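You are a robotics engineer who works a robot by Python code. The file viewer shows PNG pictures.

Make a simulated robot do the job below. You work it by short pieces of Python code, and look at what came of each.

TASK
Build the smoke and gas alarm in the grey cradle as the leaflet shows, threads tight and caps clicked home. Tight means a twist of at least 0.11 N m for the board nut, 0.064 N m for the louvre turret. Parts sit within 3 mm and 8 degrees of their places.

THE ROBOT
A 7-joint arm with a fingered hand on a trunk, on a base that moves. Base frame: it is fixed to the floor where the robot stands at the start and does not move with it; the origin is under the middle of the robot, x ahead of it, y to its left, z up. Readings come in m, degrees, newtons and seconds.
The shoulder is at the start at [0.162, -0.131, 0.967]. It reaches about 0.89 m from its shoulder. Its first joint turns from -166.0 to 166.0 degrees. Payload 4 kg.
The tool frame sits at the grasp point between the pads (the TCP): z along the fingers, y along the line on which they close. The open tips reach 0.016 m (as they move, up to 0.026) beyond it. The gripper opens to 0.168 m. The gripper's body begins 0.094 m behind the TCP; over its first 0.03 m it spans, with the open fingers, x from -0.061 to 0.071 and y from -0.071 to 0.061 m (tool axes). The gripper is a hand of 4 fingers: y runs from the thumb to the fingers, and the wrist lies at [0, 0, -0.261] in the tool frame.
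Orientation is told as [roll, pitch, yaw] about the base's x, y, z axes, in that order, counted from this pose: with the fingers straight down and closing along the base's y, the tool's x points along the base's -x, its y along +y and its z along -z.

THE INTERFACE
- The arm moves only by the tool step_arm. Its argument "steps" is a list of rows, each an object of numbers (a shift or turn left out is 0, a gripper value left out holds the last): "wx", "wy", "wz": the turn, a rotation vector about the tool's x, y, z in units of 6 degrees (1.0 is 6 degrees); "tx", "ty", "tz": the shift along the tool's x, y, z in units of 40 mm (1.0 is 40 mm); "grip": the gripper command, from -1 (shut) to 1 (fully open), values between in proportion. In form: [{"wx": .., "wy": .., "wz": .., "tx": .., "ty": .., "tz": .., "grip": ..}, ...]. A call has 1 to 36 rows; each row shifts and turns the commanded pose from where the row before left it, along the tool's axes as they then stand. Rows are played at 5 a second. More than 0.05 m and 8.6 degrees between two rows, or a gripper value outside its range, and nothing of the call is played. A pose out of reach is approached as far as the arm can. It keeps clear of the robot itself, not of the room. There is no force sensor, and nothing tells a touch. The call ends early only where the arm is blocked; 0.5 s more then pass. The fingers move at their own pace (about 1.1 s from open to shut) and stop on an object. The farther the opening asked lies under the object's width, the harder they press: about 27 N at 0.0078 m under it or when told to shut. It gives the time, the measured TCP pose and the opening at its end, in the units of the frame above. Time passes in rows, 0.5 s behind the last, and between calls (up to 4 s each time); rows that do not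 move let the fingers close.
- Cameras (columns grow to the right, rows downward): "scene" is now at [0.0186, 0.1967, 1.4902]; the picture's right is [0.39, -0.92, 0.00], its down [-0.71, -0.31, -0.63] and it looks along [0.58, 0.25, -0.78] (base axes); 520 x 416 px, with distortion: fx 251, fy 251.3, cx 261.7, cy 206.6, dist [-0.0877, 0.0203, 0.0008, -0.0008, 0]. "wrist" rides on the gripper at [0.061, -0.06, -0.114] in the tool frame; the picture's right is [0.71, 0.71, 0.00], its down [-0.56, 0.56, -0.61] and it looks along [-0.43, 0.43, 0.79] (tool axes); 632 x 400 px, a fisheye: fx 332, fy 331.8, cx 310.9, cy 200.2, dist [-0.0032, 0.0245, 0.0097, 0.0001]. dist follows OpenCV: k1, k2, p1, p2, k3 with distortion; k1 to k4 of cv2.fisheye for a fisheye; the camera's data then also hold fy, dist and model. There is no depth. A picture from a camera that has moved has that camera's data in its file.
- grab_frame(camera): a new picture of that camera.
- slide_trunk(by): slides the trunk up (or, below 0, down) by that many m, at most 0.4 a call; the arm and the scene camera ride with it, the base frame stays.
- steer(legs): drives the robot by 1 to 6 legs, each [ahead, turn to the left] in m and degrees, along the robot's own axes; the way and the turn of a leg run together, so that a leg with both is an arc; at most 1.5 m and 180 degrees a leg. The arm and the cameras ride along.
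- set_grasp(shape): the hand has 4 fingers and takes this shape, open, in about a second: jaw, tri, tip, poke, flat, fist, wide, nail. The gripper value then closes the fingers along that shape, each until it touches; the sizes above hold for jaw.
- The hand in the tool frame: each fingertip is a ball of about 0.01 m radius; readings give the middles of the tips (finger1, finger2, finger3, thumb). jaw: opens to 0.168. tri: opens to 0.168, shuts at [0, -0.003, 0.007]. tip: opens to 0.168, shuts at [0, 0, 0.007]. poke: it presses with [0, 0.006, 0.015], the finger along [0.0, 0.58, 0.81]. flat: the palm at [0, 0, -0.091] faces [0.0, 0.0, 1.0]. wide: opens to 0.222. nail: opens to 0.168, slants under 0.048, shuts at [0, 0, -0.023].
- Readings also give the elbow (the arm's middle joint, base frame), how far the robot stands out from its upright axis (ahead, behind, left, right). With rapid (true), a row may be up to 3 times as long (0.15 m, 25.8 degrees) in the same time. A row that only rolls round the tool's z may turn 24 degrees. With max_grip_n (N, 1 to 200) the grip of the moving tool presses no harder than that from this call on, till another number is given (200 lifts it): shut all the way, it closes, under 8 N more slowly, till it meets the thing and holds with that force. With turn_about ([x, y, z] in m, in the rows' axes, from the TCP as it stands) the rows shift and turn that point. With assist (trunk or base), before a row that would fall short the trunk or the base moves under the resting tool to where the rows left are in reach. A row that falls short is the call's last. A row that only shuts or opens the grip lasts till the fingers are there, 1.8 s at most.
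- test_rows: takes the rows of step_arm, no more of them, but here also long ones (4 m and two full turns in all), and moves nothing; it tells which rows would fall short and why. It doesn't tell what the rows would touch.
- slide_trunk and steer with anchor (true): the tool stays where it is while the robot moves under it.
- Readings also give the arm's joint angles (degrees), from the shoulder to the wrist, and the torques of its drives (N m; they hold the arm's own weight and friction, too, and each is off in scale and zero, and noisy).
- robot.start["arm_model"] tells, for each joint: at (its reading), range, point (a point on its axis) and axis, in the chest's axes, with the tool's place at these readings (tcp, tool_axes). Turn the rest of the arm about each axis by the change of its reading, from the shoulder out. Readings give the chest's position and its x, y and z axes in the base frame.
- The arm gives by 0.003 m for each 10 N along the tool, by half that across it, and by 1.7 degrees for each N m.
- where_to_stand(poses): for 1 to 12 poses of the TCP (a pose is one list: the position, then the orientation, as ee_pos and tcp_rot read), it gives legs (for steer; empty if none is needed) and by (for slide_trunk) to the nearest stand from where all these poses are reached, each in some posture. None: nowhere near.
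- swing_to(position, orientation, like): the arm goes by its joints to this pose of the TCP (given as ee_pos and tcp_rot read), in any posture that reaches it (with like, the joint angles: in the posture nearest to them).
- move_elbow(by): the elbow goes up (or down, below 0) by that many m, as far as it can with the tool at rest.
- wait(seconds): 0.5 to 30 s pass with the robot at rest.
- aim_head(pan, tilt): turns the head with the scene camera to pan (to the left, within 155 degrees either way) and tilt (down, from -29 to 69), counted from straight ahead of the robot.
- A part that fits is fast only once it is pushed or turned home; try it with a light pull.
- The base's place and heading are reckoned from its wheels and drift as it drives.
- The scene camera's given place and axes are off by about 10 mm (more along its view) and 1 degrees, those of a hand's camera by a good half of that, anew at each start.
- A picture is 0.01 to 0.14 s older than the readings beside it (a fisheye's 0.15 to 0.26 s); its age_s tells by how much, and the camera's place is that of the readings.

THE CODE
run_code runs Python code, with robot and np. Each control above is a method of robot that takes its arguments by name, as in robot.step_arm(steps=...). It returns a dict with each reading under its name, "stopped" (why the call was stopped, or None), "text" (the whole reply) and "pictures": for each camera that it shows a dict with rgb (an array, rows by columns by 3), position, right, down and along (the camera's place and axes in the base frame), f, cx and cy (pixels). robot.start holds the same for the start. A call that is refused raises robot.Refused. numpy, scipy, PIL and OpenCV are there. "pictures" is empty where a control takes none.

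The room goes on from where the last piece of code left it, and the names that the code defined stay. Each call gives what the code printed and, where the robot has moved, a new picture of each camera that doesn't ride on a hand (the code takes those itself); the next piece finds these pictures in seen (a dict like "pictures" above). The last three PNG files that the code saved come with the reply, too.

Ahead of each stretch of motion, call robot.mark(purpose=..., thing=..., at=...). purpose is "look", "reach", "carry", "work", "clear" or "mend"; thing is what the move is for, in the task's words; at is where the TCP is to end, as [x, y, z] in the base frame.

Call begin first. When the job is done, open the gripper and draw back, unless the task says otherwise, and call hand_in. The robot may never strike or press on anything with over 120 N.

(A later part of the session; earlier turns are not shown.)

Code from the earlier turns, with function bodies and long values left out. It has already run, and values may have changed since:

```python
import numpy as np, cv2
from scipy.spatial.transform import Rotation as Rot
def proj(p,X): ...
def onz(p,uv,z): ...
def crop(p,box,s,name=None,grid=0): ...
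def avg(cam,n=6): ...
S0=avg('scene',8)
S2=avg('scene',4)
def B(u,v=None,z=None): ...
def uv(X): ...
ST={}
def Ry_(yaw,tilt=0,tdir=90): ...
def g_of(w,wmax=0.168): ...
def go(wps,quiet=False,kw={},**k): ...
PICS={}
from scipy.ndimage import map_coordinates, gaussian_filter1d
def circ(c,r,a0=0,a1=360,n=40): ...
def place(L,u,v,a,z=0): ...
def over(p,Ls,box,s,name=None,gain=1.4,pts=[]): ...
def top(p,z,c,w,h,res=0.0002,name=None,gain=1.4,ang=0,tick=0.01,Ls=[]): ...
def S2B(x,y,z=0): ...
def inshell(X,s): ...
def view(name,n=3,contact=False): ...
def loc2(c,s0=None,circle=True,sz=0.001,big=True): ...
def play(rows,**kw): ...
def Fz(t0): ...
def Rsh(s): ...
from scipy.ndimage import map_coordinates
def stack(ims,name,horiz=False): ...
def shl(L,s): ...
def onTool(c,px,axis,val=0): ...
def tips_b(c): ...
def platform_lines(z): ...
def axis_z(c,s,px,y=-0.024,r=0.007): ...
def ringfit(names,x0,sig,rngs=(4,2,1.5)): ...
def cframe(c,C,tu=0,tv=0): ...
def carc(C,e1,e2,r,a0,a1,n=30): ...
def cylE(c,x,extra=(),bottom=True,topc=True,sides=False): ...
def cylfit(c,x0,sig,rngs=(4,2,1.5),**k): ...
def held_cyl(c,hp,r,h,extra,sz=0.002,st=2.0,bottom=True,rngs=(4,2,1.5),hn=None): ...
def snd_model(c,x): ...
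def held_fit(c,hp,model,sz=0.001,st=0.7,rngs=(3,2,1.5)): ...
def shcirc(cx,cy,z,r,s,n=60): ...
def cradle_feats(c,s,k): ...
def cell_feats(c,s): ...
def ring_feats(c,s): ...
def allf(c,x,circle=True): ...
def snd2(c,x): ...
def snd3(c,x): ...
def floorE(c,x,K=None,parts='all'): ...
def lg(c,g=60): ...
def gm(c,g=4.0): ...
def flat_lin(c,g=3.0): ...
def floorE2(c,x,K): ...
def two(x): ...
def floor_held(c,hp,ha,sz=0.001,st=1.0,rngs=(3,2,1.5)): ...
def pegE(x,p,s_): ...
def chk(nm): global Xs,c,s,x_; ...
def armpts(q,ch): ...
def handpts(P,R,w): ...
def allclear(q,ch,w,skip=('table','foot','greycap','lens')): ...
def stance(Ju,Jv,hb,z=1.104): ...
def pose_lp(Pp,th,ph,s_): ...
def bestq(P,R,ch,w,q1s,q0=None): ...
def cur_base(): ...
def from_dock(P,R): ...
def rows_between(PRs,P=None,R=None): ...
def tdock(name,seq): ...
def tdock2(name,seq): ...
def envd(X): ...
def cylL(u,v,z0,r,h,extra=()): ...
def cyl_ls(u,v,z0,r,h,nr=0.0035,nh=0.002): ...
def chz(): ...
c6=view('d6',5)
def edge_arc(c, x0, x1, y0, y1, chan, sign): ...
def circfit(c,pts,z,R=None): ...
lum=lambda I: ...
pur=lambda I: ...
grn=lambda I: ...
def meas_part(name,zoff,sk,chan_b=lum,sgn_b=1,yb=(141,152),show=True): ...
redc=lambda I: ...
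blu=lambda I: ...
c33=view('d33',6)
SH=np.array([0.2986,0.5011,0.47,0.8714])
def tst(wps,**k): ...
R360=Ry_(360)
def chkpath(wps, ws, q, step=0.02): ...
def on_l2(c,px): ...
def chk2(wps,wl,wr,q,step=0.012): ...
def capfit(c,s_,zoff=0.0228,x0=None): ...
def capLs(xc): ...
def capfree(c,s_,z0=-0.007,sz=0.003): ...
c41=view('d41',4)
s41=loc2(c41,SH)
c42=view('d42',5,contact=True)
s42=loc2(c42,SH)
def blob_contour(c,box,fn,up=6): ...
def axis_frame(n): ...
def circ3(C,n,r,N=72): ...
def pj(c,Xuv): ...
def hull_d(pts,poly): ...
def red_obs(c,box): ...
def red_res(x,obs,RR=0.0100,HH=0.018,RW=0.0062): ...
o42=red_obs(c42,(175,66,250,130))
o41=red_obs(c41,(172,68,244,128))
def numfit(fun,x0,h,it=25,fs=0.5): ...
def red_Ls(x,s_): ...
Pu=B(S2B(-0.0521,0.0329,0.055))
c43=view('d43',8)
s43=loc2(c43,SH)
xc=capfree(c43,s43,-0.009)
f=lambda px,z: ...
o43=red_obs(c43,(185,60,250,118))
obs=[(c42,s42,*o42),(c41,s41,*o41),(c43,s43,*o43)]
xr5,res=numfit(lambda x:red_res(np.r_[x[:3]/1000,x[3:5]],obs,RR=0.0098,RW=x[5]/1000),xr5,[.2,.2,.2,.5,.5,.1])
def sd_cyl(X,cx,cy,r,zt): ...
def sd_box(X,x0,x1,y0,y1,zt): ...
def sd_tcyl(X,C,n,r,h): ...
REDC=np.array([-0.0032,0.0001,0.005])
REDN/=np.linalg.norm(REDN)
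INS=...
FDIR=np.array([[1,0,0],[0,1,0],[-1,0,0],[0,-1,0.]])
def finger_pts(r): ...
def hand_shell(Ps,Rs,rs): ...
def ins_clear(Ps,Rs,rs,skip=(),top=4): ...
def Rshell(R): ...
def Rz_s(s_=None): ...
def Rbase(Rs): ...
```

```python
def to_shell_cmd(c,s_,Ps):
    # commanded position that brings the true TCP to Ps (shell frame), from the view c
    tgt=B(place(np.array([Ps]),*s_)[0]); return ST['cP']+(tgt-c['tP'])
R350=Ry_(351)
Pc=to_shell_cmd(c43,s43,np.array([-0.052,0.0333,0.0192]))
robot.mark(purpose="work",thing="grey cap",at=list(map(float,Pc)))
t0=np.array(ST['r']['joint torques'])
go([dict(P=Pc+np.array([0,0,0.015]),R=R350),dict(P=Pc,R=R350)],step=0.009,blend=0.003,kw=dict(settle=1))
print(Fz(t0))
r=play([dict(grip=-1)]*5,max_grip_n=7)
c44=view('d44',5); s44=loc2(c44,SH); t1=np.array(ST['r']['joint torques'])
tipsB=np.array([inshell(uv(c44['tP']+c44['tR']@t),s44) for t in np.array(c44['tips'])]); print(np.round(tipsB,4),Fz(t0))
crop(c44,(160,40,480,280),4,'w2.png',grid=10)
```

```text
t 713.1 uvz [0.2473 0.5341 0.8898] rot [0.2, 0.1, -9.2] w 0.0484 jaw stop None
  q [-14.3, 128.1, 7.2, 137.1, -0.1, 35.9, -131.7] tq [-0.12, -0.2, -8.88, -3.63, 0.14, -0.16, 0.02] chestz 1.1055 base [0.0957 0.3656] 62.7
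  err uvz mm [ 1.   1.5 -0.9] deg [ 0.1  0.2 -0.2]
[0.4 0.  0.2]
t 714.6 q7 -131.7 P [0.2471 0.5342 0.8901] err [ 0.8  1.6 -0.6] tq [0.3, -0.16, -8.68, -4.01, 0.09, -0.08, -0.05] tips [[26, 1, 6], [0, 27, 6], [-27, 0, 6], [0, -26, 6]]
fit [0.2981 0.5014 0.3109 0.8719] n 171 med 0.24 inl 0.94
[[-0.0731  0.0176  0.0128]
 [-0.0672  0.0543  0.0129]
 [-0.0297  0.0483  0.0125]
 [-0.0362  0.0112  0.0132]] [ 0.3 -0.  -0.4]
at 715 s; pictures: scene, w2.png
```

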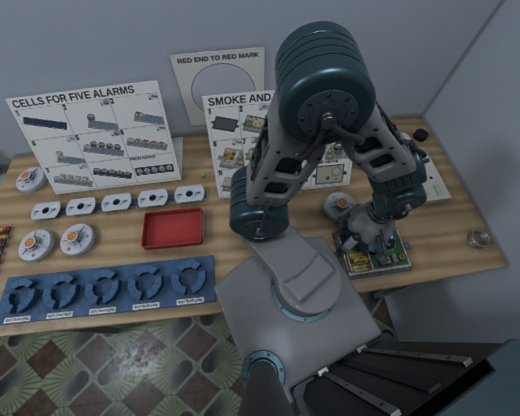

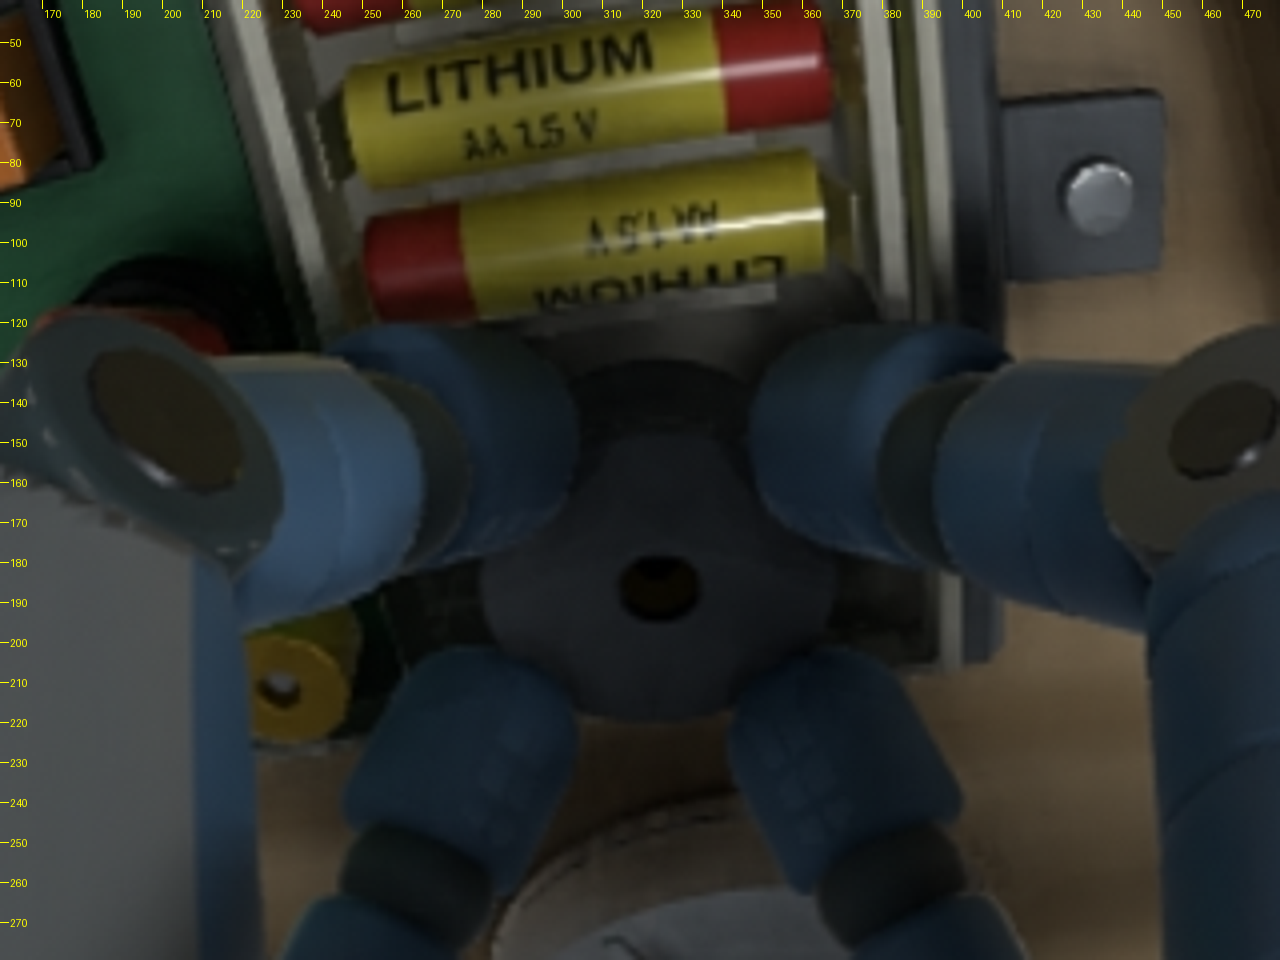

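```python
P0=ST['cP'].copy()
go([dict(P=P0-np.array([0,0,0.002]),R=R350)],kw=dict(settle=0),quiet=True); print(Fz(t1))
go([dict(P=P0+np.array([0,0,0.004]),R=R350)],step=0.002,kw=dict(settle=2)); print(Fz(t1))
c45=view('d45',6); s45=loc2(c45,SH)
print(np.round(c45['tips'],4))
for c_,s_ in ((c44,s44),(c45,s45)):
    xc=capfree(c_,s_,-0.0085); print('cap base in shell',inshell(xc[:3],s_),'tilt',xc[5:],'TCP in shell',inshell(uv(c_['tP']),s_))
a=over(c44,[],(230,60,460,240),3,gain=2.0)
b=over(c45,[],(230,60,460,240),3,gain=2.0)
stack([a,b],'w3.png',horiz=True)
```

```text
err uvz mm [0.6 1.7 1. ] deg [ 0.16  0.12 -0.3 ]
[ 0.3 -1.4  5.4]
t 717.1 uvz [0.246  0.5338 0.8949] rot [0.2, 0.2, -9.1] w 0.0311 jaw stop None
  q [-14.6, 128.0, 6.0, 137.1, 0.0, 37.0, -131.3] tq [0.17, -0.29, -7.55, -3.55, -0.06, -0.11, -0.05] chestz 1.1055 base [0.0957 0.3656] 62.7
  err uvz mm [-0.4  1.1  0.2] deg [ 0.04  0.28 -0.1 ]
[-0.3 -0.5  3.6]
fit [0.2984 0.5012 0.5241 0.8711] n 168 med 0.26 inl 0.97
[[ 0.0194 -0.0007  0.0048]
 [ 0.0001  0.0205  0.0044]
 [-0.0215  0.0006  0.0041]
 [-0.0007 -0.0212  0.0057]]
fit [ 0.2462  0.5352  0.8607  0.0212  0.0188 -0.4237 -0.845 ] n 26 med 0.13 inl 1.0
cap base in shell [-0.0517  0.034  -0.0111] tilt [-0.4237 -0.845 ] TCP in shell [-0.0513  0.0325  0.0189]
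fit [0.2461 0.5346 0.8615 0.0212 0.0188 0.3259 0.8995] n 24 med 0.14 inl 1.0
cap base in shell [-0.052   0.0338 -0.0097] tilt [0.3259 0.8995] TCP in shell [-0.0518  0.0328  0.0239]
at 717 s; pictures: scene, w3.png
```

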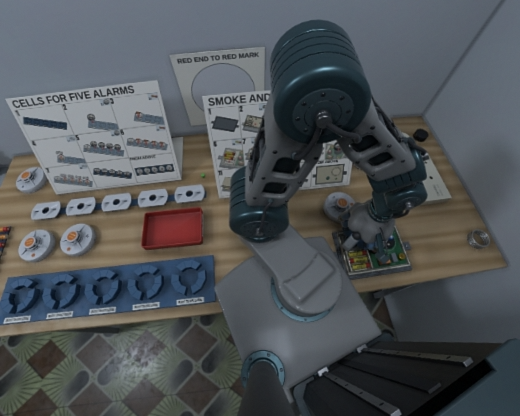

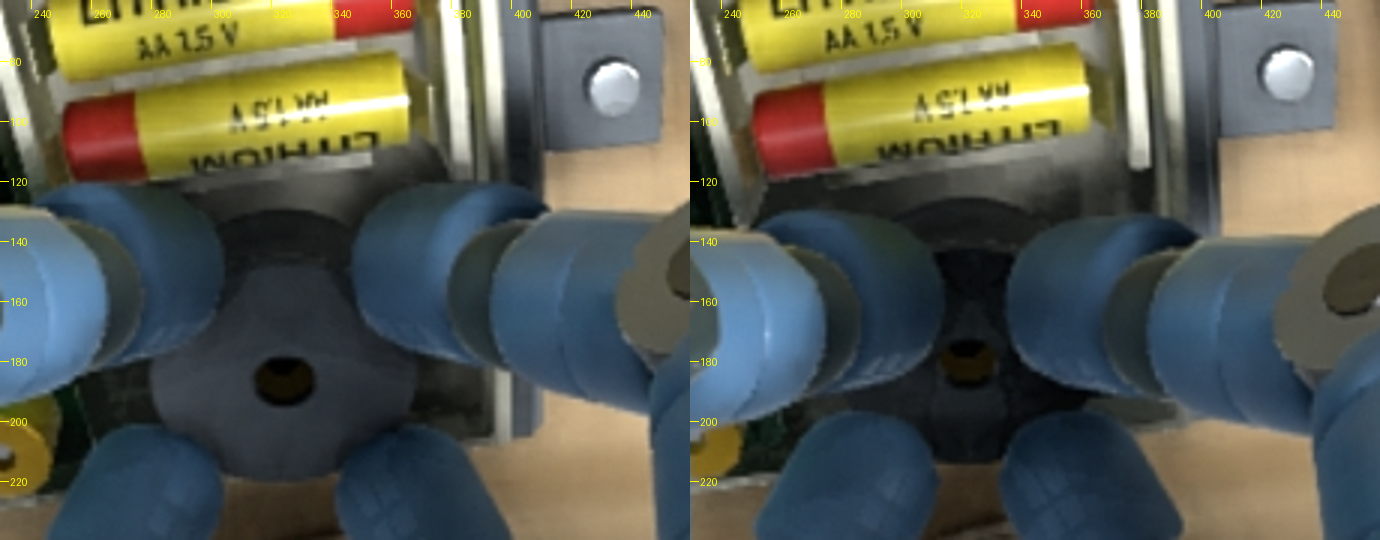

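```python
Pc=to_shell_cmd(c45,s45,np.array([-0.052,0.0335,0.032]))
go([dict(P=Pc,R=R350)],step=0.008,kw=dict(settle=0),quiet=True)
r=play([dict(grip=-1)]*2,max_grip_n=200)
t0=np.array(ST['r']['joint torques'])
for dz in (0.008,0.014,0.021):
    go([dict(P=Pc-np.array([0,0,dz]),R=R350)],step=0.004,kw=dict(settle=1),quiet=True)
    c_=view('tmp',3,contact=True); s_=loc2(c_,SH)
    print(np.round(uv(ST['P']),4),'TCP in shell',inshell(uv(c_['tP']),s_),Fz(t0),chz(),np.round(np.array(c_['tips']).mean(0),4))
```

```text
err uvz mm [-1.   0.9 -2.2] deg [ 0.13  0.34 -0.1 ]
t 719.1 q7 -131.5 P [0.2461 0.5341 0.9019] err [-0.   0.8 -0.9] tq [0.0, -0.06, -8.47, -4.12, 0.1, -0.04, -0.01] tips [[19, -1, 5], [0, 20, 5], [-22, 1, 4], [-1, -21, 6]]
  err uvz mm [-0.5  0.1  2.1] deg [ 0.06 -0.08 -0.1 ]
fit [0.2983 0.5006 0.2554 0.872 ] n 174 med 0.23 inl 0.98
[0.2456 0.5334 0.8969] TCP in shell [-0.052   0.0333  0.025 ] [ 0.4 -0.3  8.4] 1.1057 [-0.0006 -0.0002  0.0049]
  err uvz mm [-0.1 -0.6  7.2] deg [-0.1 -0.2 -0.2]
fit [0.2984 0.5007 0.1277 0.8717] n 176 med 0.22 inl 0.97
[0.2461 0.5327 0.896 ] TCP in shell [-0.0522  0.0328  0.0243] [-2.8 -1.1 20.7] 1.1061 [-0.0006 -0.0002  0.0049]
  err uvz mm [ 0.7  0.5 13.3] deg [ 0.04 -0.22 -0.2 ]
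fit [0.2987 0.5009 0.1424 0.871 ] n 177 med 0.25 inl 0.95
[0.2469 0.5338 0.8951] TCP in shell [-0.0522  0.0327  0.0239] [-5.5 -0.4 41. ] 1.1062 [-0.0005 -0.0001  0.0045]
at 722 s; pictures: scene
```

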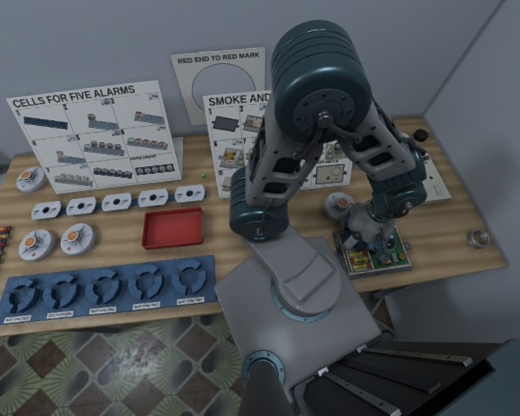

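```python
def rotv(a,deg): return Rot.from_rotvec(np.asarray(a)/np.linalg.norm(a)*np.radians(deg)).as_matrix()
def red_pose(C,n,psi,beta,d,s_off=0.0195):
    # far pair (fingers 1,2 = +y,-x) pinches; psi: roll about the sensor axis; beta: hand leaned back from the sensor axis
    e=np.array([n[0],n[1],0]); e/=np.linalg.norm(e); p_=np.cross([0,0,1],e)
    lo=np.cross(p_,n)          # unit, perpendicular to n, toward the lower side
    Q=rotv(n,psi); p_=Q@p_; lo=Q@lo
    Qb=rotv(p_,-beta); up=Qb@n; f=Qb@lo      # hand 'up' axis and the direction of the pinching pair
    z=-up
    # far pair direction in tool: (-1,1,0)/sqrt2 ; (1,1,0)/sqrt2 = z x ... 
    g=np.cross(f,z)
    x=(g-f)/np.sqrt(2); y=(g+f)/np.sqrt(2)
    Rs=np.stack([x,y,z],1)
    if np.linalg.det(Rs)<0: g=-g; Rs=np.stack([(g-f)/np.sqrt(2),(g+f)/np.sqrt(2),z],1)
    pin=C+n*(0.018-d)
    return pin-f*s_off-z*0.0068,Rs,pin
res=[]
for psi in (-20,-10,0,10,20):
  for beta in (10,16,22):
    for d in (0.002,0.0035):
        Ps,Rs,pin=red_pose(REDC,REDN,psi,beta,d)
        a=ins_clear(Ps,Rs,[0.031]*4,skip=('red',),top=3)
        b=ins_clear(Ps,Rs,[0.009,0.025,0.025,0.009],skip=('red',),top=2)
        X,Rd,nm=hand_shell(Ps,Rs,[0.009,0.025,0.025,0.009]); dd=INS['red'](X)-Rd
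        idle=min(dd[i] for i in range(len(nm)) if nm[i][:2] in('f0','f3'))
        print(psi,beta,d,a,b[0],round(idle*1e3,1))
```

```text
-20 10 0.002 [(-5.9, 'floor', 'f1.1'), (0.2, 'board', 'f1.0'), (0.9, 'ring', 'f1.0')] (-1.7, 'floor', 'f1.1') 5.0
-20 10 0.0035 [(-6.7, 'floor', 'f1.1'), (-0.8, 'board', 'f1.0'), (-0.1, 'ring', 'f1.0')] (-2.4, 'floor', 'f1.1') 5.0
-20 16 0.002 [(-5.2, 'floor', 'f1.1'), (0.4, 'board', 'f1.0'), (1.1, 'ring', 'f1.0')] (-1.4, 'floor', 'f1.1') 4.4
-20 16 0.0035 [(-6.2, 'floor', 'f1.1'), (-0.6, 'board', 'f1.0'), (0.1, 'ring', 'f1.0')] (-2.1, 'floor', 'f1.1') 4.4
-20 22 0.002 [(-4.9, 'floor', 'f1.0'), (0.7, 'board', 'f1.0'), (1.3, 'ring', 'f1.0')] (-1.1, 'floor', 'f1.1') 3.5
-20 22 0.0035 [(-5.6, 'floor', 'f1.1'), (-0.4, 'board', 'f1.0'), (0.2, 'ring', 'f1.0')] (-1.9, 'ring', 'f1.0') 3.5
-10 10 0.002 [(-4.0, 'floor', 'f1.0'), (1.5, 'brown', 'f2.1'), (1.7, 'purple', 'f1.1')] (0.3, 'floor', 'f1.1') 5.0
-10 10 0.0035 [(-4.5, 'floor', 'f1.1'), (1.1, 'ring', 'f1.0'), (1.4, 'brown', 'f2.1')] (-0.4, 'floor', 'f1.1') 5.0
-10 16 0.002 [(-3.9, 'floor', 'f1.0'), (1.5, 'purple', 'f1.1'), (2.2, 'brown', 'f2.1')] (0.7, 'floor', 'f1.1') 4.4
-10 16 0.0035 [(-4.2, 'floor', 'f1.0'), (1.2, 'purple', 'f1.2'), (1.3, 'ring', 'f1.0')] (-0.1, 'ring', 'f1.0') 4.4
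-10 22 0.002 [(-3.8, 'floor', 'f1.0'), (1.4, 'purple', 'f1.1'), (2.5, 'ring', 'f1.0')] (0.8, 'ring', 'f1.0') 3.5
-10 22 0.0035 [(-4.1, 'floor', 'f1.0'), (1.0, 'purple', 'f1.2'), (1.4, 'ring', 'f1.0')] (-0.3, 'ring', 'f1.0') 3.5
0 10 0.002 [(-2.5, 'brown', 'f2.1'), (-1.7, 'floor', 'f1.0'), (0.4, 'purple', 'f1.1')] (-0.2, 'brown', 'f2.1') 5.0
0 10 0.0035 [(-2.5, 'brown', 'f2.1'), (-2.1, 'floor', 'f1.0'), (-0.2, 'purple', 'f1.2')] (-0.2, 'brown', 'f2.1') 5.0
0 16 0.002 [(-1.8, 'brown', 'f2.1'), (-1.6, 'floor', 'f1.0'), (0.6, 'purple', 'f1.1')] (0.5, 'brown', 'f2.1') 4.4
0 16 0.0035 [(-2.0, 'floor', 'f1.0'), (-1.9, 'brown', 'f2.1'), (0.3, 'purple', 'f1.1')] (0.5, 'brown', 'f2.1') 4.4
0 22 0.002 [(-1.4, 'floor', 'f1.0'), (-1.0, 'brown', 'f2.1'), (0.9, 'purple', 'f1.1')] (1.1, 'brown', 'f2.1') 3.5
0 22 0.0035 [(-1.9, 'floor', 'f1.0'), (-1.2, 'brown', 'f2.1'), (0.5, 'purple', 'f1.1')] (1.1, 'brown', 'f2.1') 3.5
10 10 0.002 [(-6.7, 'brown', 'f2.1'), (1.2, 'purple', 'f1.1'), (1.3, 'floor', 'f1.0')] (-3.8, 'brown', 'f2.1') 5.0
10 10 0.0035 [(-6.6, 'brown', 'f2.1'), (0.5, 'purple', 'f1.2'), (0.9, 'floor', 'f1.0')] (-3.8, 'brown', 'f2.2') 5.0
10 16 0.002 [(-6.0, 'brown', 'f2.1'), (1.5, 'floor', 'f1.0'), (1.7, 'purple', 'f1.1')] (-3.1, 'brown', 'f2.1') 4.4
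10 16 0.0035 [(-6.0, 'brown', 'f2.1'), (1.0, 'floor', 'f1.0'), (1.3, 'purple', 'f1.1')] (-3.1, 'brown', 'f2.1') 4.4
10 22 0.002 [(-5.1, 'brown', 'f2.1'), (1.6, 'floor', 'f1.0'), (2.3, 'purple', 'f1.1')] (-2.5, 'brown', 'f2.1') 3.5
10 22 0.0035 [(-5.3, 'brown', 'f2.1'), (1.1, 'floor', 'f1.0'), (1.8, 'purple', 'f1.1')] (-2.4, 'brown', 'f2.1') 3.5
20 10 0.002 [(-11.1, 'brown', 'f2.1'), (0.2, 'board', 'f2.0'), (1.8, 'ring', 'f2.0')] (-7.3, 'brown', 'f2.1') 5.0
20 10 0.0035 [(-10.5, 'brown', 'f2.1'), (-0.8, 'board', 'f2.0'), (0.8, 'ring', 'f2.0')] (-7.3, 'brown', 'f2.1') 5.0
20 16 0.002 [(-10.2, 'brown', 'f2.1'), (0.4, 'board', 'f2.0'), (2.0, 'ring', 'f2.0')] (-6.7, 'brown', 'f2.1') 4.4
20 16 0.0035 [(-10.1, 'brown', 'f2.1'), (-0.6, 'board', 'f2.0'), (1.0, 'ring', 'f2.0')] (-6.6, 'brown', 'f2.1') 4.4
20 22 0.002 [(-9.4, 'brown', 'f2.1'), (0.7, 'board', 'f2.0'), (2.1, 'ring', 'f2.0')] (-6.1, 'brown', 'f2.1') 3.5
20 22 0.0035 [(-9.5, 'brown', 'f2.1'), (-0.4, 'board', 'f2.0'), (1.1, 'ring', 'f2.0')] (-6.0, 'brown', 'f2.1') 3.5
at 722 s; pictures: none, as the robot has not moved
```

```python
Ps,Rs,pin=red_pose(REDC,REDN,2,12,0.002)
print(Ps,pin,ins_clear(Ps,Rs,[0.0297]*4,top=5))
Rr0=Rbase(Rs); Pr0=B(S2B(*Ps))
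print('cam dir',uv(Rr0@np.array([0.707,-0.707,0])),'z',uv(Rr0[:,2]))
robot.mark(purpose="mend",thing="red sensor",at=list(map(float,Pr0)))
Pu=ST['P']+np.array([0,0,0.04])
Rm=Ry_(290,12,141)
wps=[dict(P=Pu,R=R350),dict(P=(Pu+Pr0)/2+np.array([0,0,0.03]),R=Rm,g=g_of(0.041)),dict(P=Pr0+np.array([0,0,0.035]),R=Rr0),dict(P=Pr0+np.array([0,0,0.02]),R=Rr0)]
print(tst(wps))
go(wps,step=0.025,astep=8,blend=0.01,kw=dict(settle=2,max_grip_n=200))
t0=np.array(ST['r']['joint torques'])
c46=view('d46',8); s46=loc2(c46,SH)
print(np.round(c46['tips'],4))
crop(c46,(0,0,632,400),2,'w.png',grid=20)
Ls,C,n=red_Ls(np.r_[REDC*1000,38.2,-33.1],s46)
over(c46,Ls+[shcirc(0.0005,-0.0022,0.004,0.013,s46)],(265,130,385,240),8,'w2.png',gain=1.8)
```

```text
[-0.0045  0.0002  0.0326] [ 0.0056 -0.0072  0.0162] [(-2.7, 'brown', 'f2.1'), (-0.2, 'red', 'f1.0'), (0.0, 'floor', 'f1.0'), (1.5, 'purple', 'f1.1'), (3.5, 'ring', 'f1.0')]
cam dir [-0.6661  0.5002  0.553 ] z [-0.4241  0.3559 -0.8327]
(17, 'every row is in reach\nfingertips at the last pose, as now bent (base frame): [[0.575, 0.164, 0.927], [0.579, 0.14, 0.911], [0.55, 0.136, 0.911], [0.547, 0.16, 0.927]]')
t 726.5 uvz [0.2934 0.503  0.923 ] rot [-24.3, 24.1, -132.6] w 0.0409 jaw stop None
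  q [35.4, 105.7, 19.8, 121.8, -11.3, 71.6, -31.3] tq [0.3, -0.1, -10.77, -3.41, -0.2, 0.75, -0.04] chestz 1.1077 base [0.0957 0.3656] 62.7
  err uvz mm [-0.7  1.8 -1. ] deg [-0.03  0.13  0.12]
fit [0.2997 0.5014 2.5441 0.8706] n 31 med 0.53 inl 0.74
[[ 0.0304 -0.0001  0.0068]
 [ 0.0004  0.0305  0.0064]
 [-0.0295  0.      0.0069]
 [ 0.     -0.0302  0.0071]]
at 727 s; pictures: scene, w.png, w2.png
```

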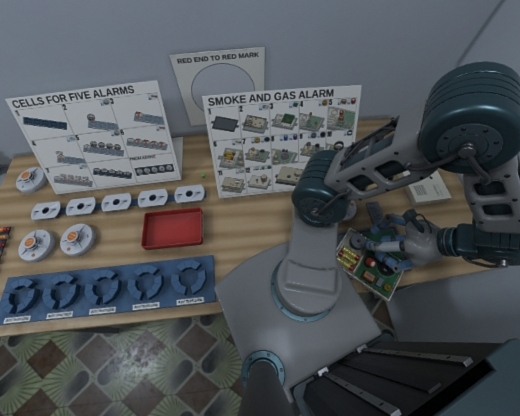

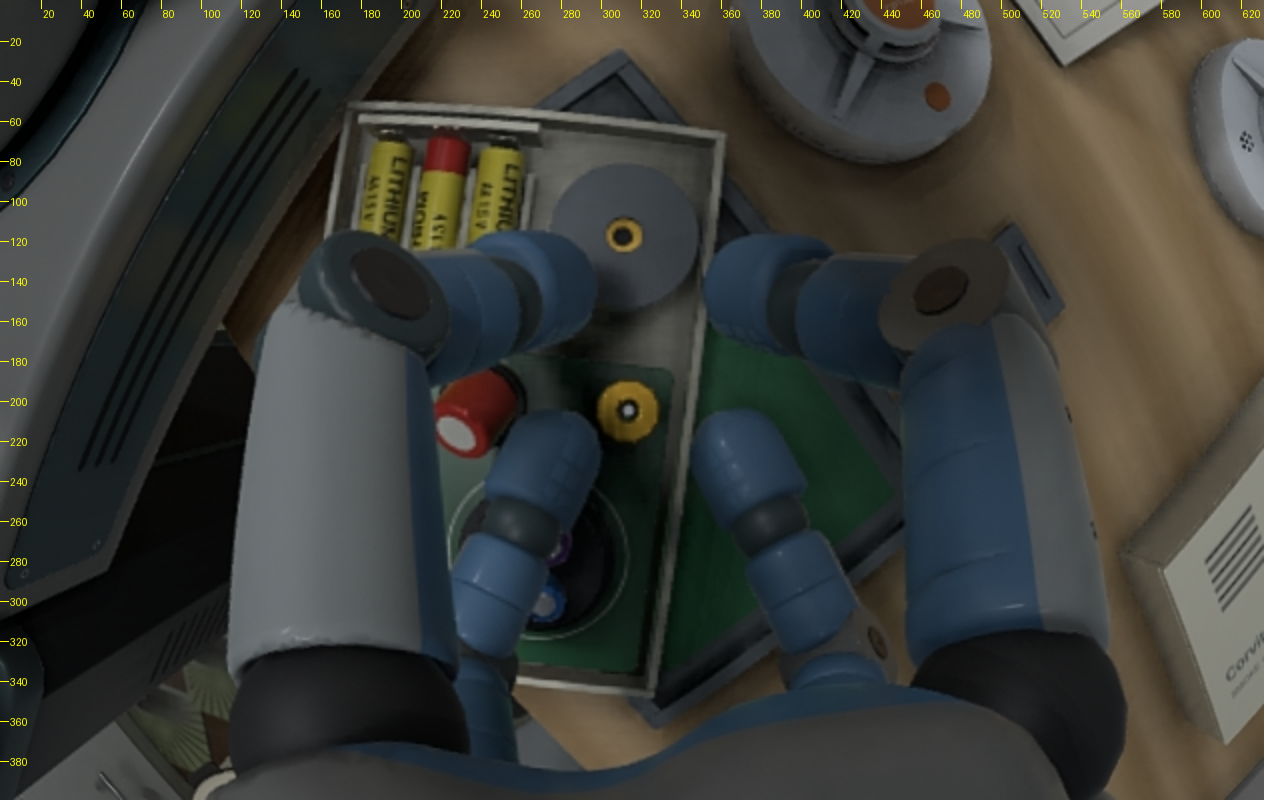

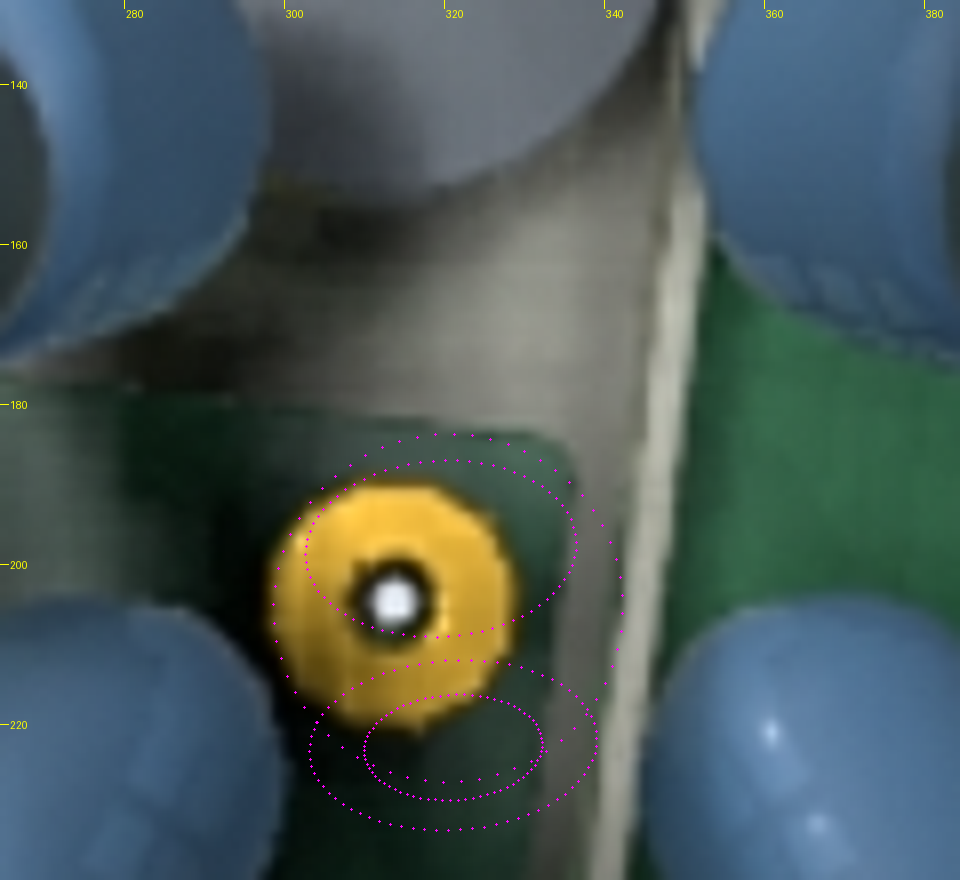

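```python
ps=avg('scene',10)
crop(ps,(310,205,440,315),8,'s.png',grid=10)
crop(c46,(140,20,470,380),3,'w2.png',grid=20)
im=top(c46,0.885,(0.29,0.48),0.30,0.26,res=0.0003,name='t.png')
```

```text
at 727 s; pictures: s.png, w2.png, t.png
```

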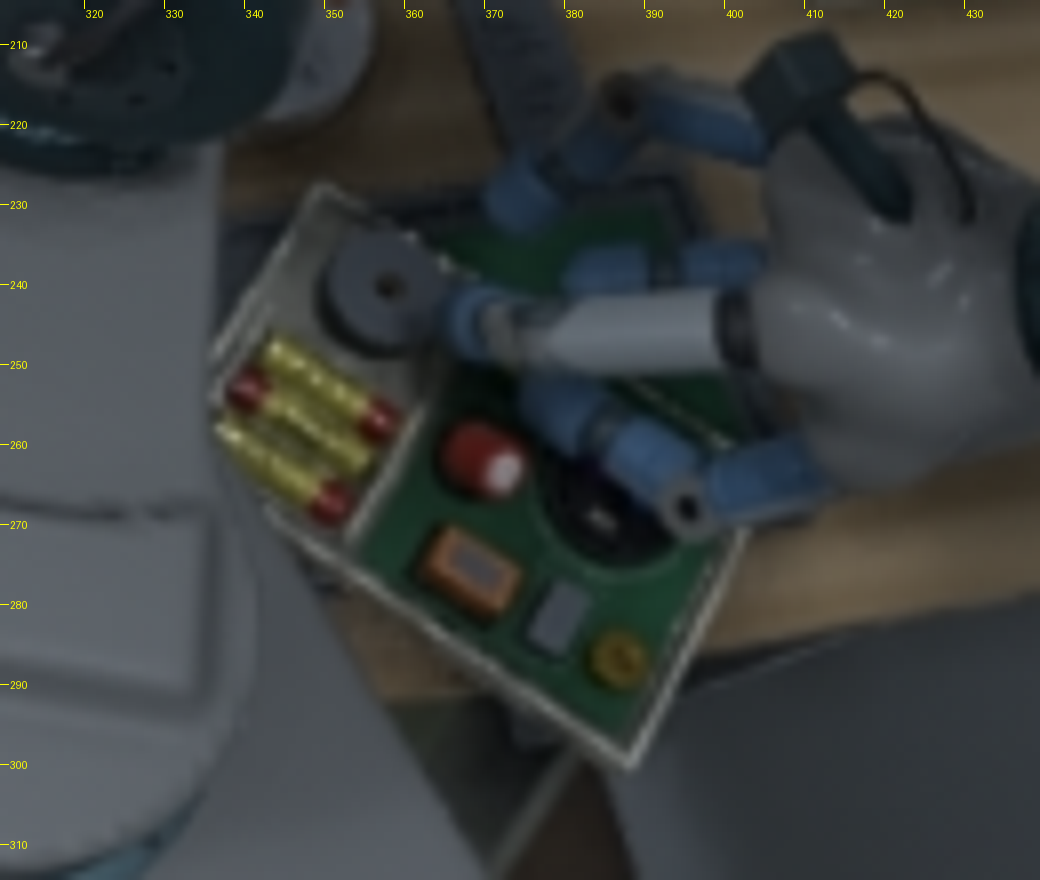

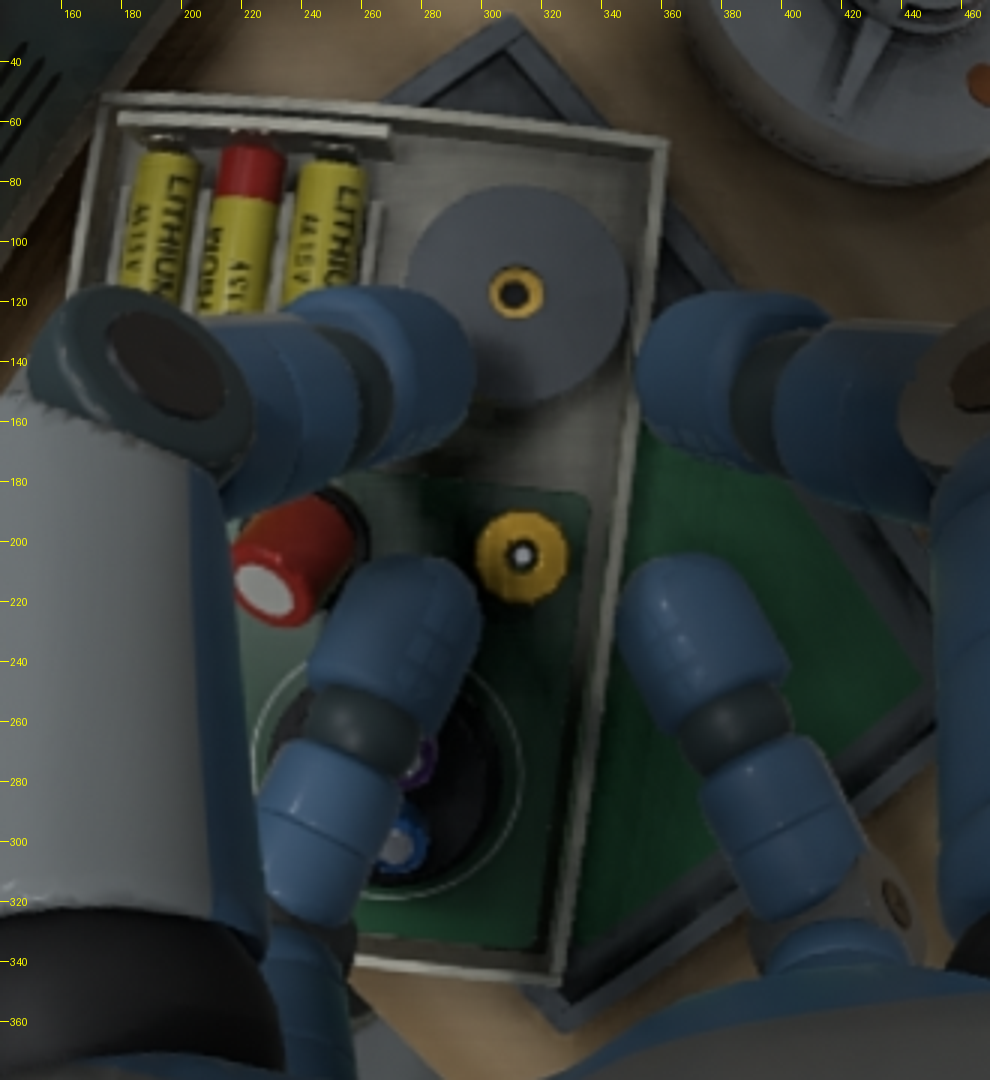

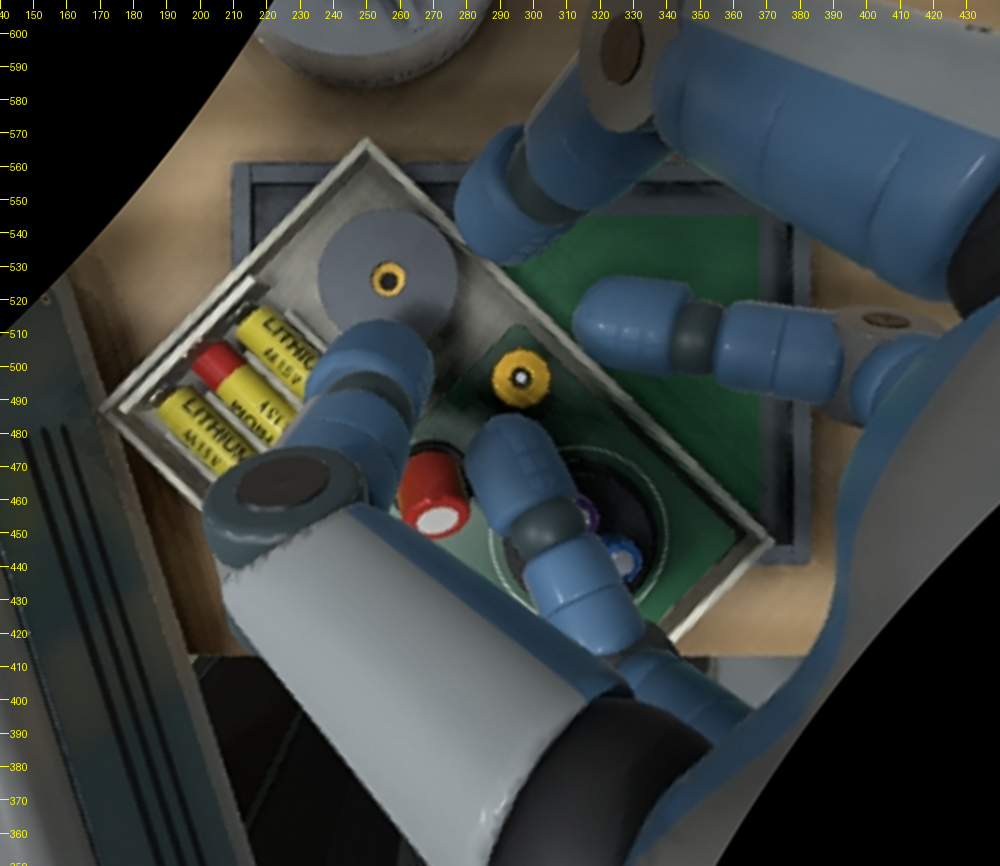

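```python
def R6(x): return Rot.from_euler('xyz',x[3:6],degrees=True).as_matrix()
def T6(L,x): return np.asarray(L)@R6(x).T+x[:3]
def inv6(X,x): return (np.asarray(X)-x[:3])@R6(x)
def line(a,b,n): return np.linspace(np.array(a,float),np.array(b,float),n)
RIDG=[line((-0.083,0.0585,0),(0.083,0.0585,0),40),line((-0.083,-0.0585,0),(0.083,-0.0585,0),40),line((-0.0885,-0.053,0),(-0.0885,0.053,0),28),line((0.0885,-0.053,0),(0.0885,0.053,0),28),
      circ(np.array([0.0457,0.0173,-0.0016]),0.0277,n=50)]
def ridge_obs(c,x,rng,feats=None,extra_mask=None):
    I=c['rgb'].astype(float); L=I.min(2); M=c['mask']>0
    if extra_mask is not None: M=M|extra_mask
    out=[]
    for F in (feats or RIDG):
        p=pj(c,T6(F,x)); t=np.gradient(p,axis=0); t/=np.linalg.norm(t,axis=1)[:,None]+1e-9; nrm=np.stack([-t[:,1],t[:,0]],1)
        ss=np.arange(-rng-3,rng+3.01,0.25)
        for k in range(len(F)):
            q=p[k]+ss[:,None]*nrm[k]
            if q.min()<2 or q[:,0].max()>629 or q[:,1].max()>397: continue
            if M[np.round(q[:,1]).astype(int),np.round(q[:,0]).astype(int)].any(): continue
            pr=np.mean([map_coordinates(L,[(q+o_*t[k])[:,1],(q+o_*t[k])[:,0]],order=1) for o_ in (-1,0,1)],0)
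            g=-gaussian_filter1d(pr,6,order=2,mode='nearest'); g[np.abs(ss)>rng]=-1e9
            j=np.argmax(g)
            if g[j]*16<1.2 or abs(ss[j])>=rng: continue
            out.append((F[k],q[j],nrm[k]))
    return out
def fit6(c,x0,rngs=(8,4,2),sig=None,feats=None,extra_mask=None,pts=()):
    x=np.array(x0,float); sig=np.array([.02,.02,.02,10,10,10]) if sig is None else np.array(sig,float)
    for rng in rngs:
        ob=ridge_obs(c,x,rng,feats,extra_mask); F=np.array([o[0] for o in ob]); Q=np.array([o[1] for o in ob]); N=np.array([o[2] for o in ob])
        def fun(y):
            r=list(((pj(c,T6(F,y))-Q)*N).sum(1))
            for X_,px in pts: r+=list((pj(c,T6([X_],y))[0]-px)*2)
            return np.r_[r,(y-np.array(x0))/sig*0.5]
        x,res=numfit(fun,x,[1e-4,1e-4,1e-4,.05,.05,.05],it=15,fs=0.5)
    print('fit6',np.round(x[:3],4),np.round(x[3:],2),'n',len(ob),'med',round(float(np.median(np.abs(res[:len(ob)]))),2))
    return x
# start from three corners
cor=np.array([[-0.09,0.06,0],[-0.09,-0.06,0],[0.09,0.06,0],[-0.0035,0.0397,0.009],[-0.052,0.0333,0.009]]); cpx=np.array([[362,67],[174,50],[326,347],[313.7,204.5],[311.5,117.5]])
x6,res=numfit(lambda y:(pj(c46,T6(cor,y))-cpx).ravel(),[0.272,0.465,0.88,0,0,-45],[1e-4,1e-4,1e-4,.05,.05,.05],fs=2); print(np.round(x6,4),np.round(res,1))
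x6=fit6(c46,x6,rngs=(4,2,2))
over(c46,[T6(F,x6) for F in RIDG]+[T6(circ(np.array([-0.052,0.0333,0.009]),0.0212),x6)],(140,20,470,380),3,'w2.png',gain=1.4)
# check the same fit on a picture with the shell seated
x6s=fit6(c43,[SH[0],SH[1],SH[3],0,0,SH[2]],rngs=(4,2,2))
print('cap now',T6([[-0.052,0.0333,0.009]],x6),'corners',T6([[-.09,-.06,-.0125],[-.09,.06,-.0125],[.09,.06,-.0125],[.09,-.06,-.0125]],x6))
```

```text
[  0.2704   0.4658   0.8757  -0.4275   0.1091 -44.7599] [ 0.2 -0.1 -0.3  0.3 -0.   0.  -0.5 -0.4  0.7  0.2]
fit6 [0.2703 0.4651 0.8796] [  5.38   3.03 -43.39] n 21 med 0.12
fit6 [0.2985 0.5006 0.8724] [-0.51 -0.02 -0.22] n 15 med 0.23
cap now [[0.2552 0.5238 0.8944]] corners [[0.164  0.4849 0.8663]
 [0.2465 0.5713 0.8776]
 [0.3771 0.4478 0.8681]
 [0.2946 0.3614 0.8568]]
at 727 s; pictures: w2.png
```

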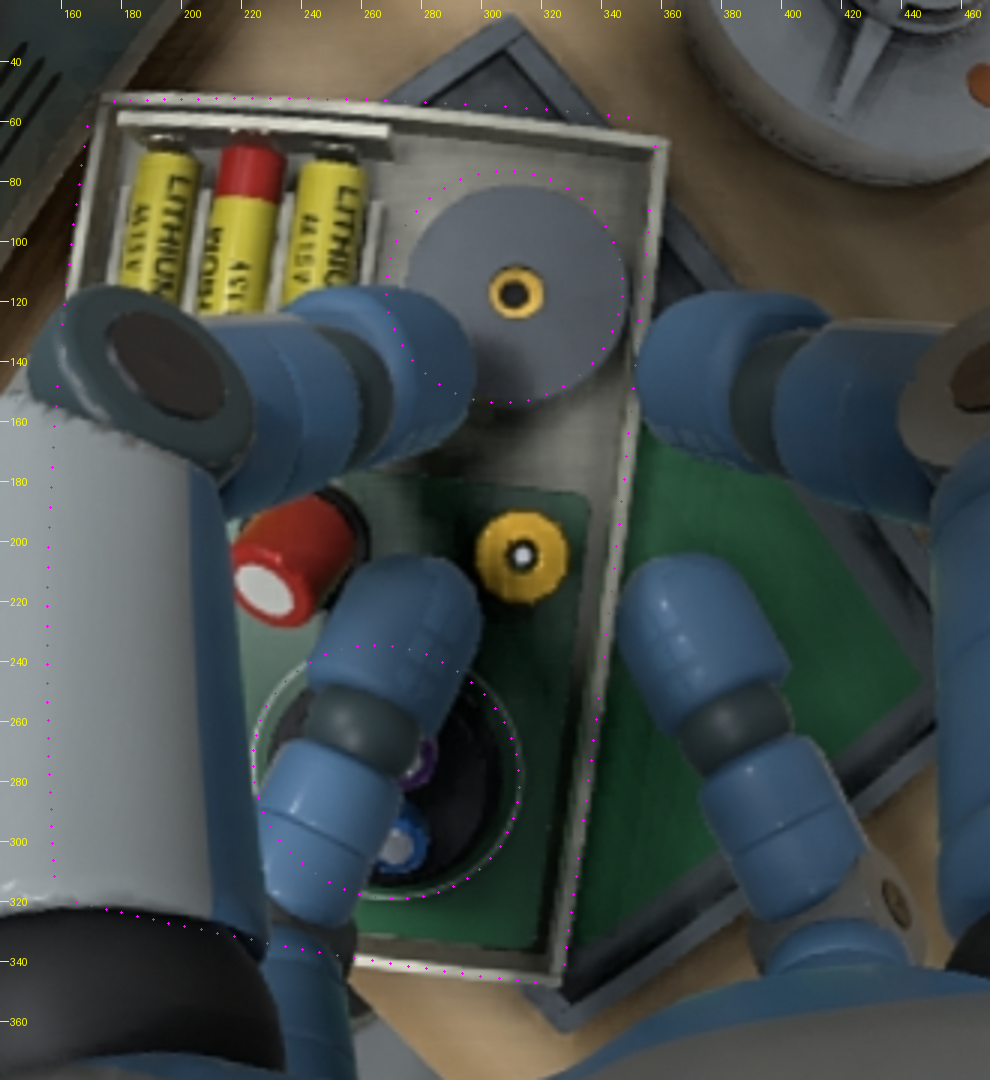

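```python
print(c46['mask'].dtype,c46['mask'].mean(),c46['mask'][250,180],c46['mask'][20,300])
MASK_VALID=bool(c46['mask'][20,300])
def ridge_obs(c,x,rng,feats=None,extra_mask=None):
    I=c['rgb'].astype(float); L=I.min(2); M=(c['mask']>0)
    if MASK_VALID: M=~M
    if extra_mask is not None: M=M|extra_mask
    out=[]
    for F in (feats or RIDG):
        p=pj(c,T6(F,x)); t=np.gradient(p,axis=0); t/=np.linalg.norm(t,axis=1)[:,None]+1e-9; nrm=np.stack([-t[:,1],t[:,0]],1)
        ss=np.arange(-rng-4,rng+4.01,0.25)
        for k in range(len(F)):
            q=p[k]+ss[:,None]*nrm[k]
            if q.min()<2 or q[:,0].max()>629 or q[:,1].max()>397: continue
            if M[np.round(q[:,1]).astype(int),np.round(q[:,0]).astype(int)].any(): continue
            pr=np.mean([map_coordinates(L,[(q+o_*t[k])[:,1],(q+o_*t[k])[:,0]],order=1) for o_ in (-1,0,1)],0)
            g=-gaussian_filter1d(pr,7,order=2,mode='nearest'); g[np.abs(ss)>rng]=-1e9
            j=np.argmax(g)
            if g[j]*16<1.0 or abs(ss[j])>=rng: continue
            out.append((F[k],q[j],nrm[k]))
    return out
x6=fit6(c46,[0.2704,0.4658,0.8757,0,0,-44.76],rngs=(3,2,2))
for c_ in (c43,c41,c33,c6): x6s=fit6(c_,[SH[0],SH[1],SH[3],0,0,SH[2]],rngs=(4,2,2))
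over(c46,[T6(F,x6) for F in RIDG]+[T6(circ(np.array([-0.052,0.0333,0.009]),0.0212),x6)],(140,20,470,380),3,'w2.png',gain=1.4)
print('cap now',T6([[-0.052,0.0333,0.009]],x6),'corners',T6([[-.09,-.06,-.0125],[-.09,.06,-.0125],[.09,.06,-.0125],[.09,-.06,-.0125]],x6))
top(c46,0.8635,(0.29,0.50),0.30,0.20,res=0.0003,name='t.png')
```

```text
uint8 151.039082278481 0 255
fit6 [0.2705 0.4663 0.8775] [ -0.43  -0.28 -44.61] n 91 med 0.02
fit6 [0.2985 0.5007 0.8721] [ 0.34 -0.1   0.25] n 72 med 0.02
fit6 [0.2985 0.501  0.8725] [-0.29  0.04 -0.04] n 96 med 0.26
fit6 [0.2983 0.5012 0.8718] [-1.86 -0.27  0.27] n 81 med 0.04
fit6 [0.2986 0.5017 0.8714] [-1.95 -0.54  0.28] n 90 med 0.2
cap now [[0.2569 0.5266 0.886 ]] corners [[0.1642 0.4867 0.865 ]
 [0.2485 0.5721 0.8641]
 [0.3767 0.4457 0.865 ]
 [0.2924 0.3603 0.8659]]
at 727 s; pictures: w2.png, t.png
```

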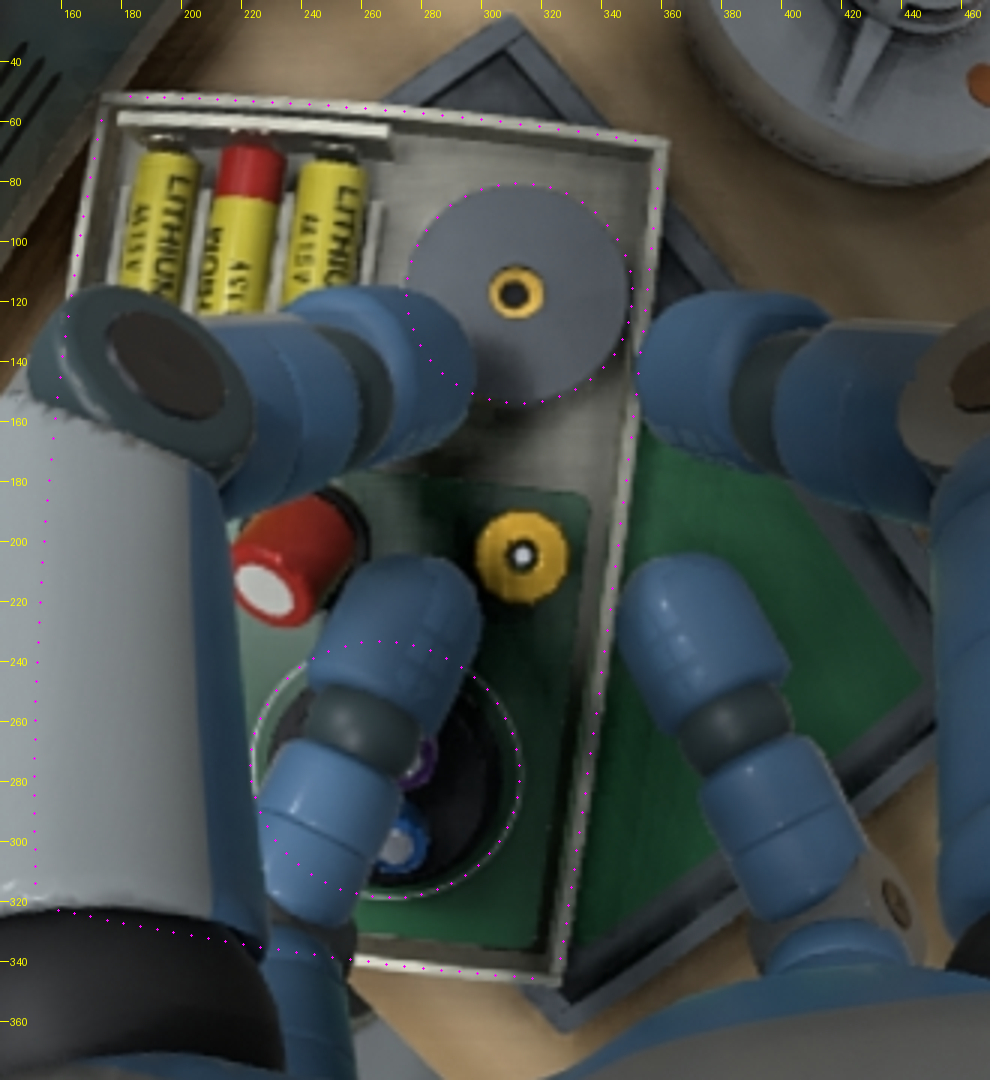

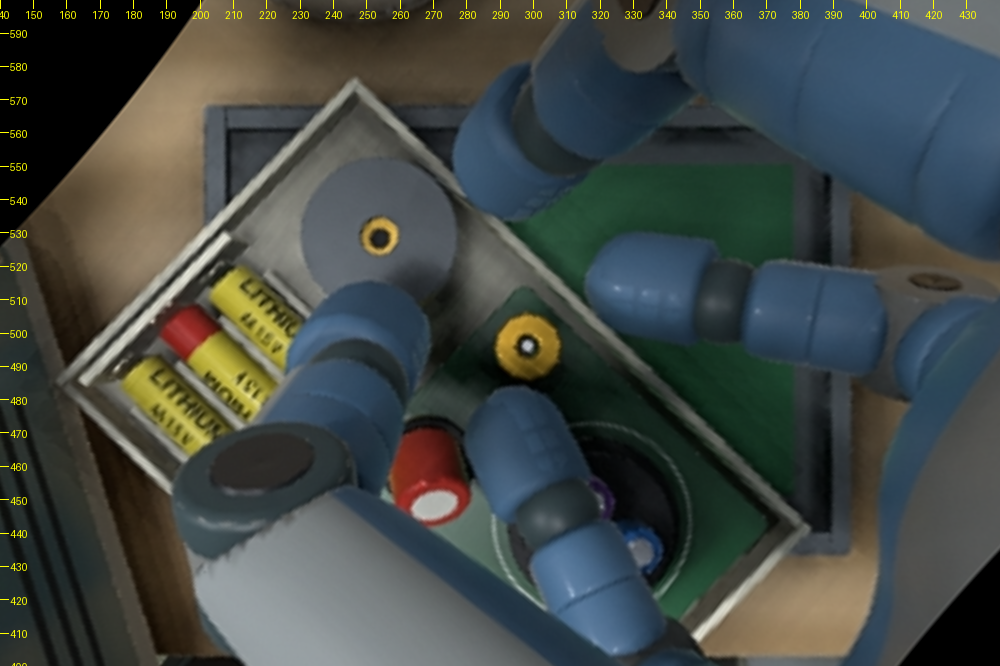

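```python
print(list(PICS.keys())[:40], len(PICS))
ims=[]
for nm_,p_ in (('S0',S0),('S2',S2)):
    try:
        px=np.array(proj(p_,B(0.3,0.5,0.86))).ravel(); print(nm_,px)
        x0,y0=int(px[0])-50,int(px[1])-40
        ims.append(crop(p_,(max(x0,0),max(y0,0),max(x0,0)+100,max(y0,0)+80),6))
    except Exception as e: print(nm_,e)
stack(ims,'s.png',horiz=True)
```

```text
['leaf1', 'leaf2', 'crad1', 'shell1', 'W0', 'shell2', 'shell3', 'shell4', 'shell5', 'shell6', 'shell7', 'shell8', 'shell9', 'shell10', 'press1', 'press2', 'side1', 'board1', 'board2', 'board3', 'nail1', 'board4', 'board5', 'board6', 'board7', 'board8', 'board9', 'board10', 'nut1a', 'nut1b', 'nut1c', 'nut1d', 'nut1e', 'nut1f', 'nut1t0', 'nut1t1', 'nut1t2', 'nut1u0', 'nut1u1', 'nut1u2'] 228
S0 [345.103  213.4771]
S2 [-25.8443 379.4801]
at 727 s; pictures: s.png
```

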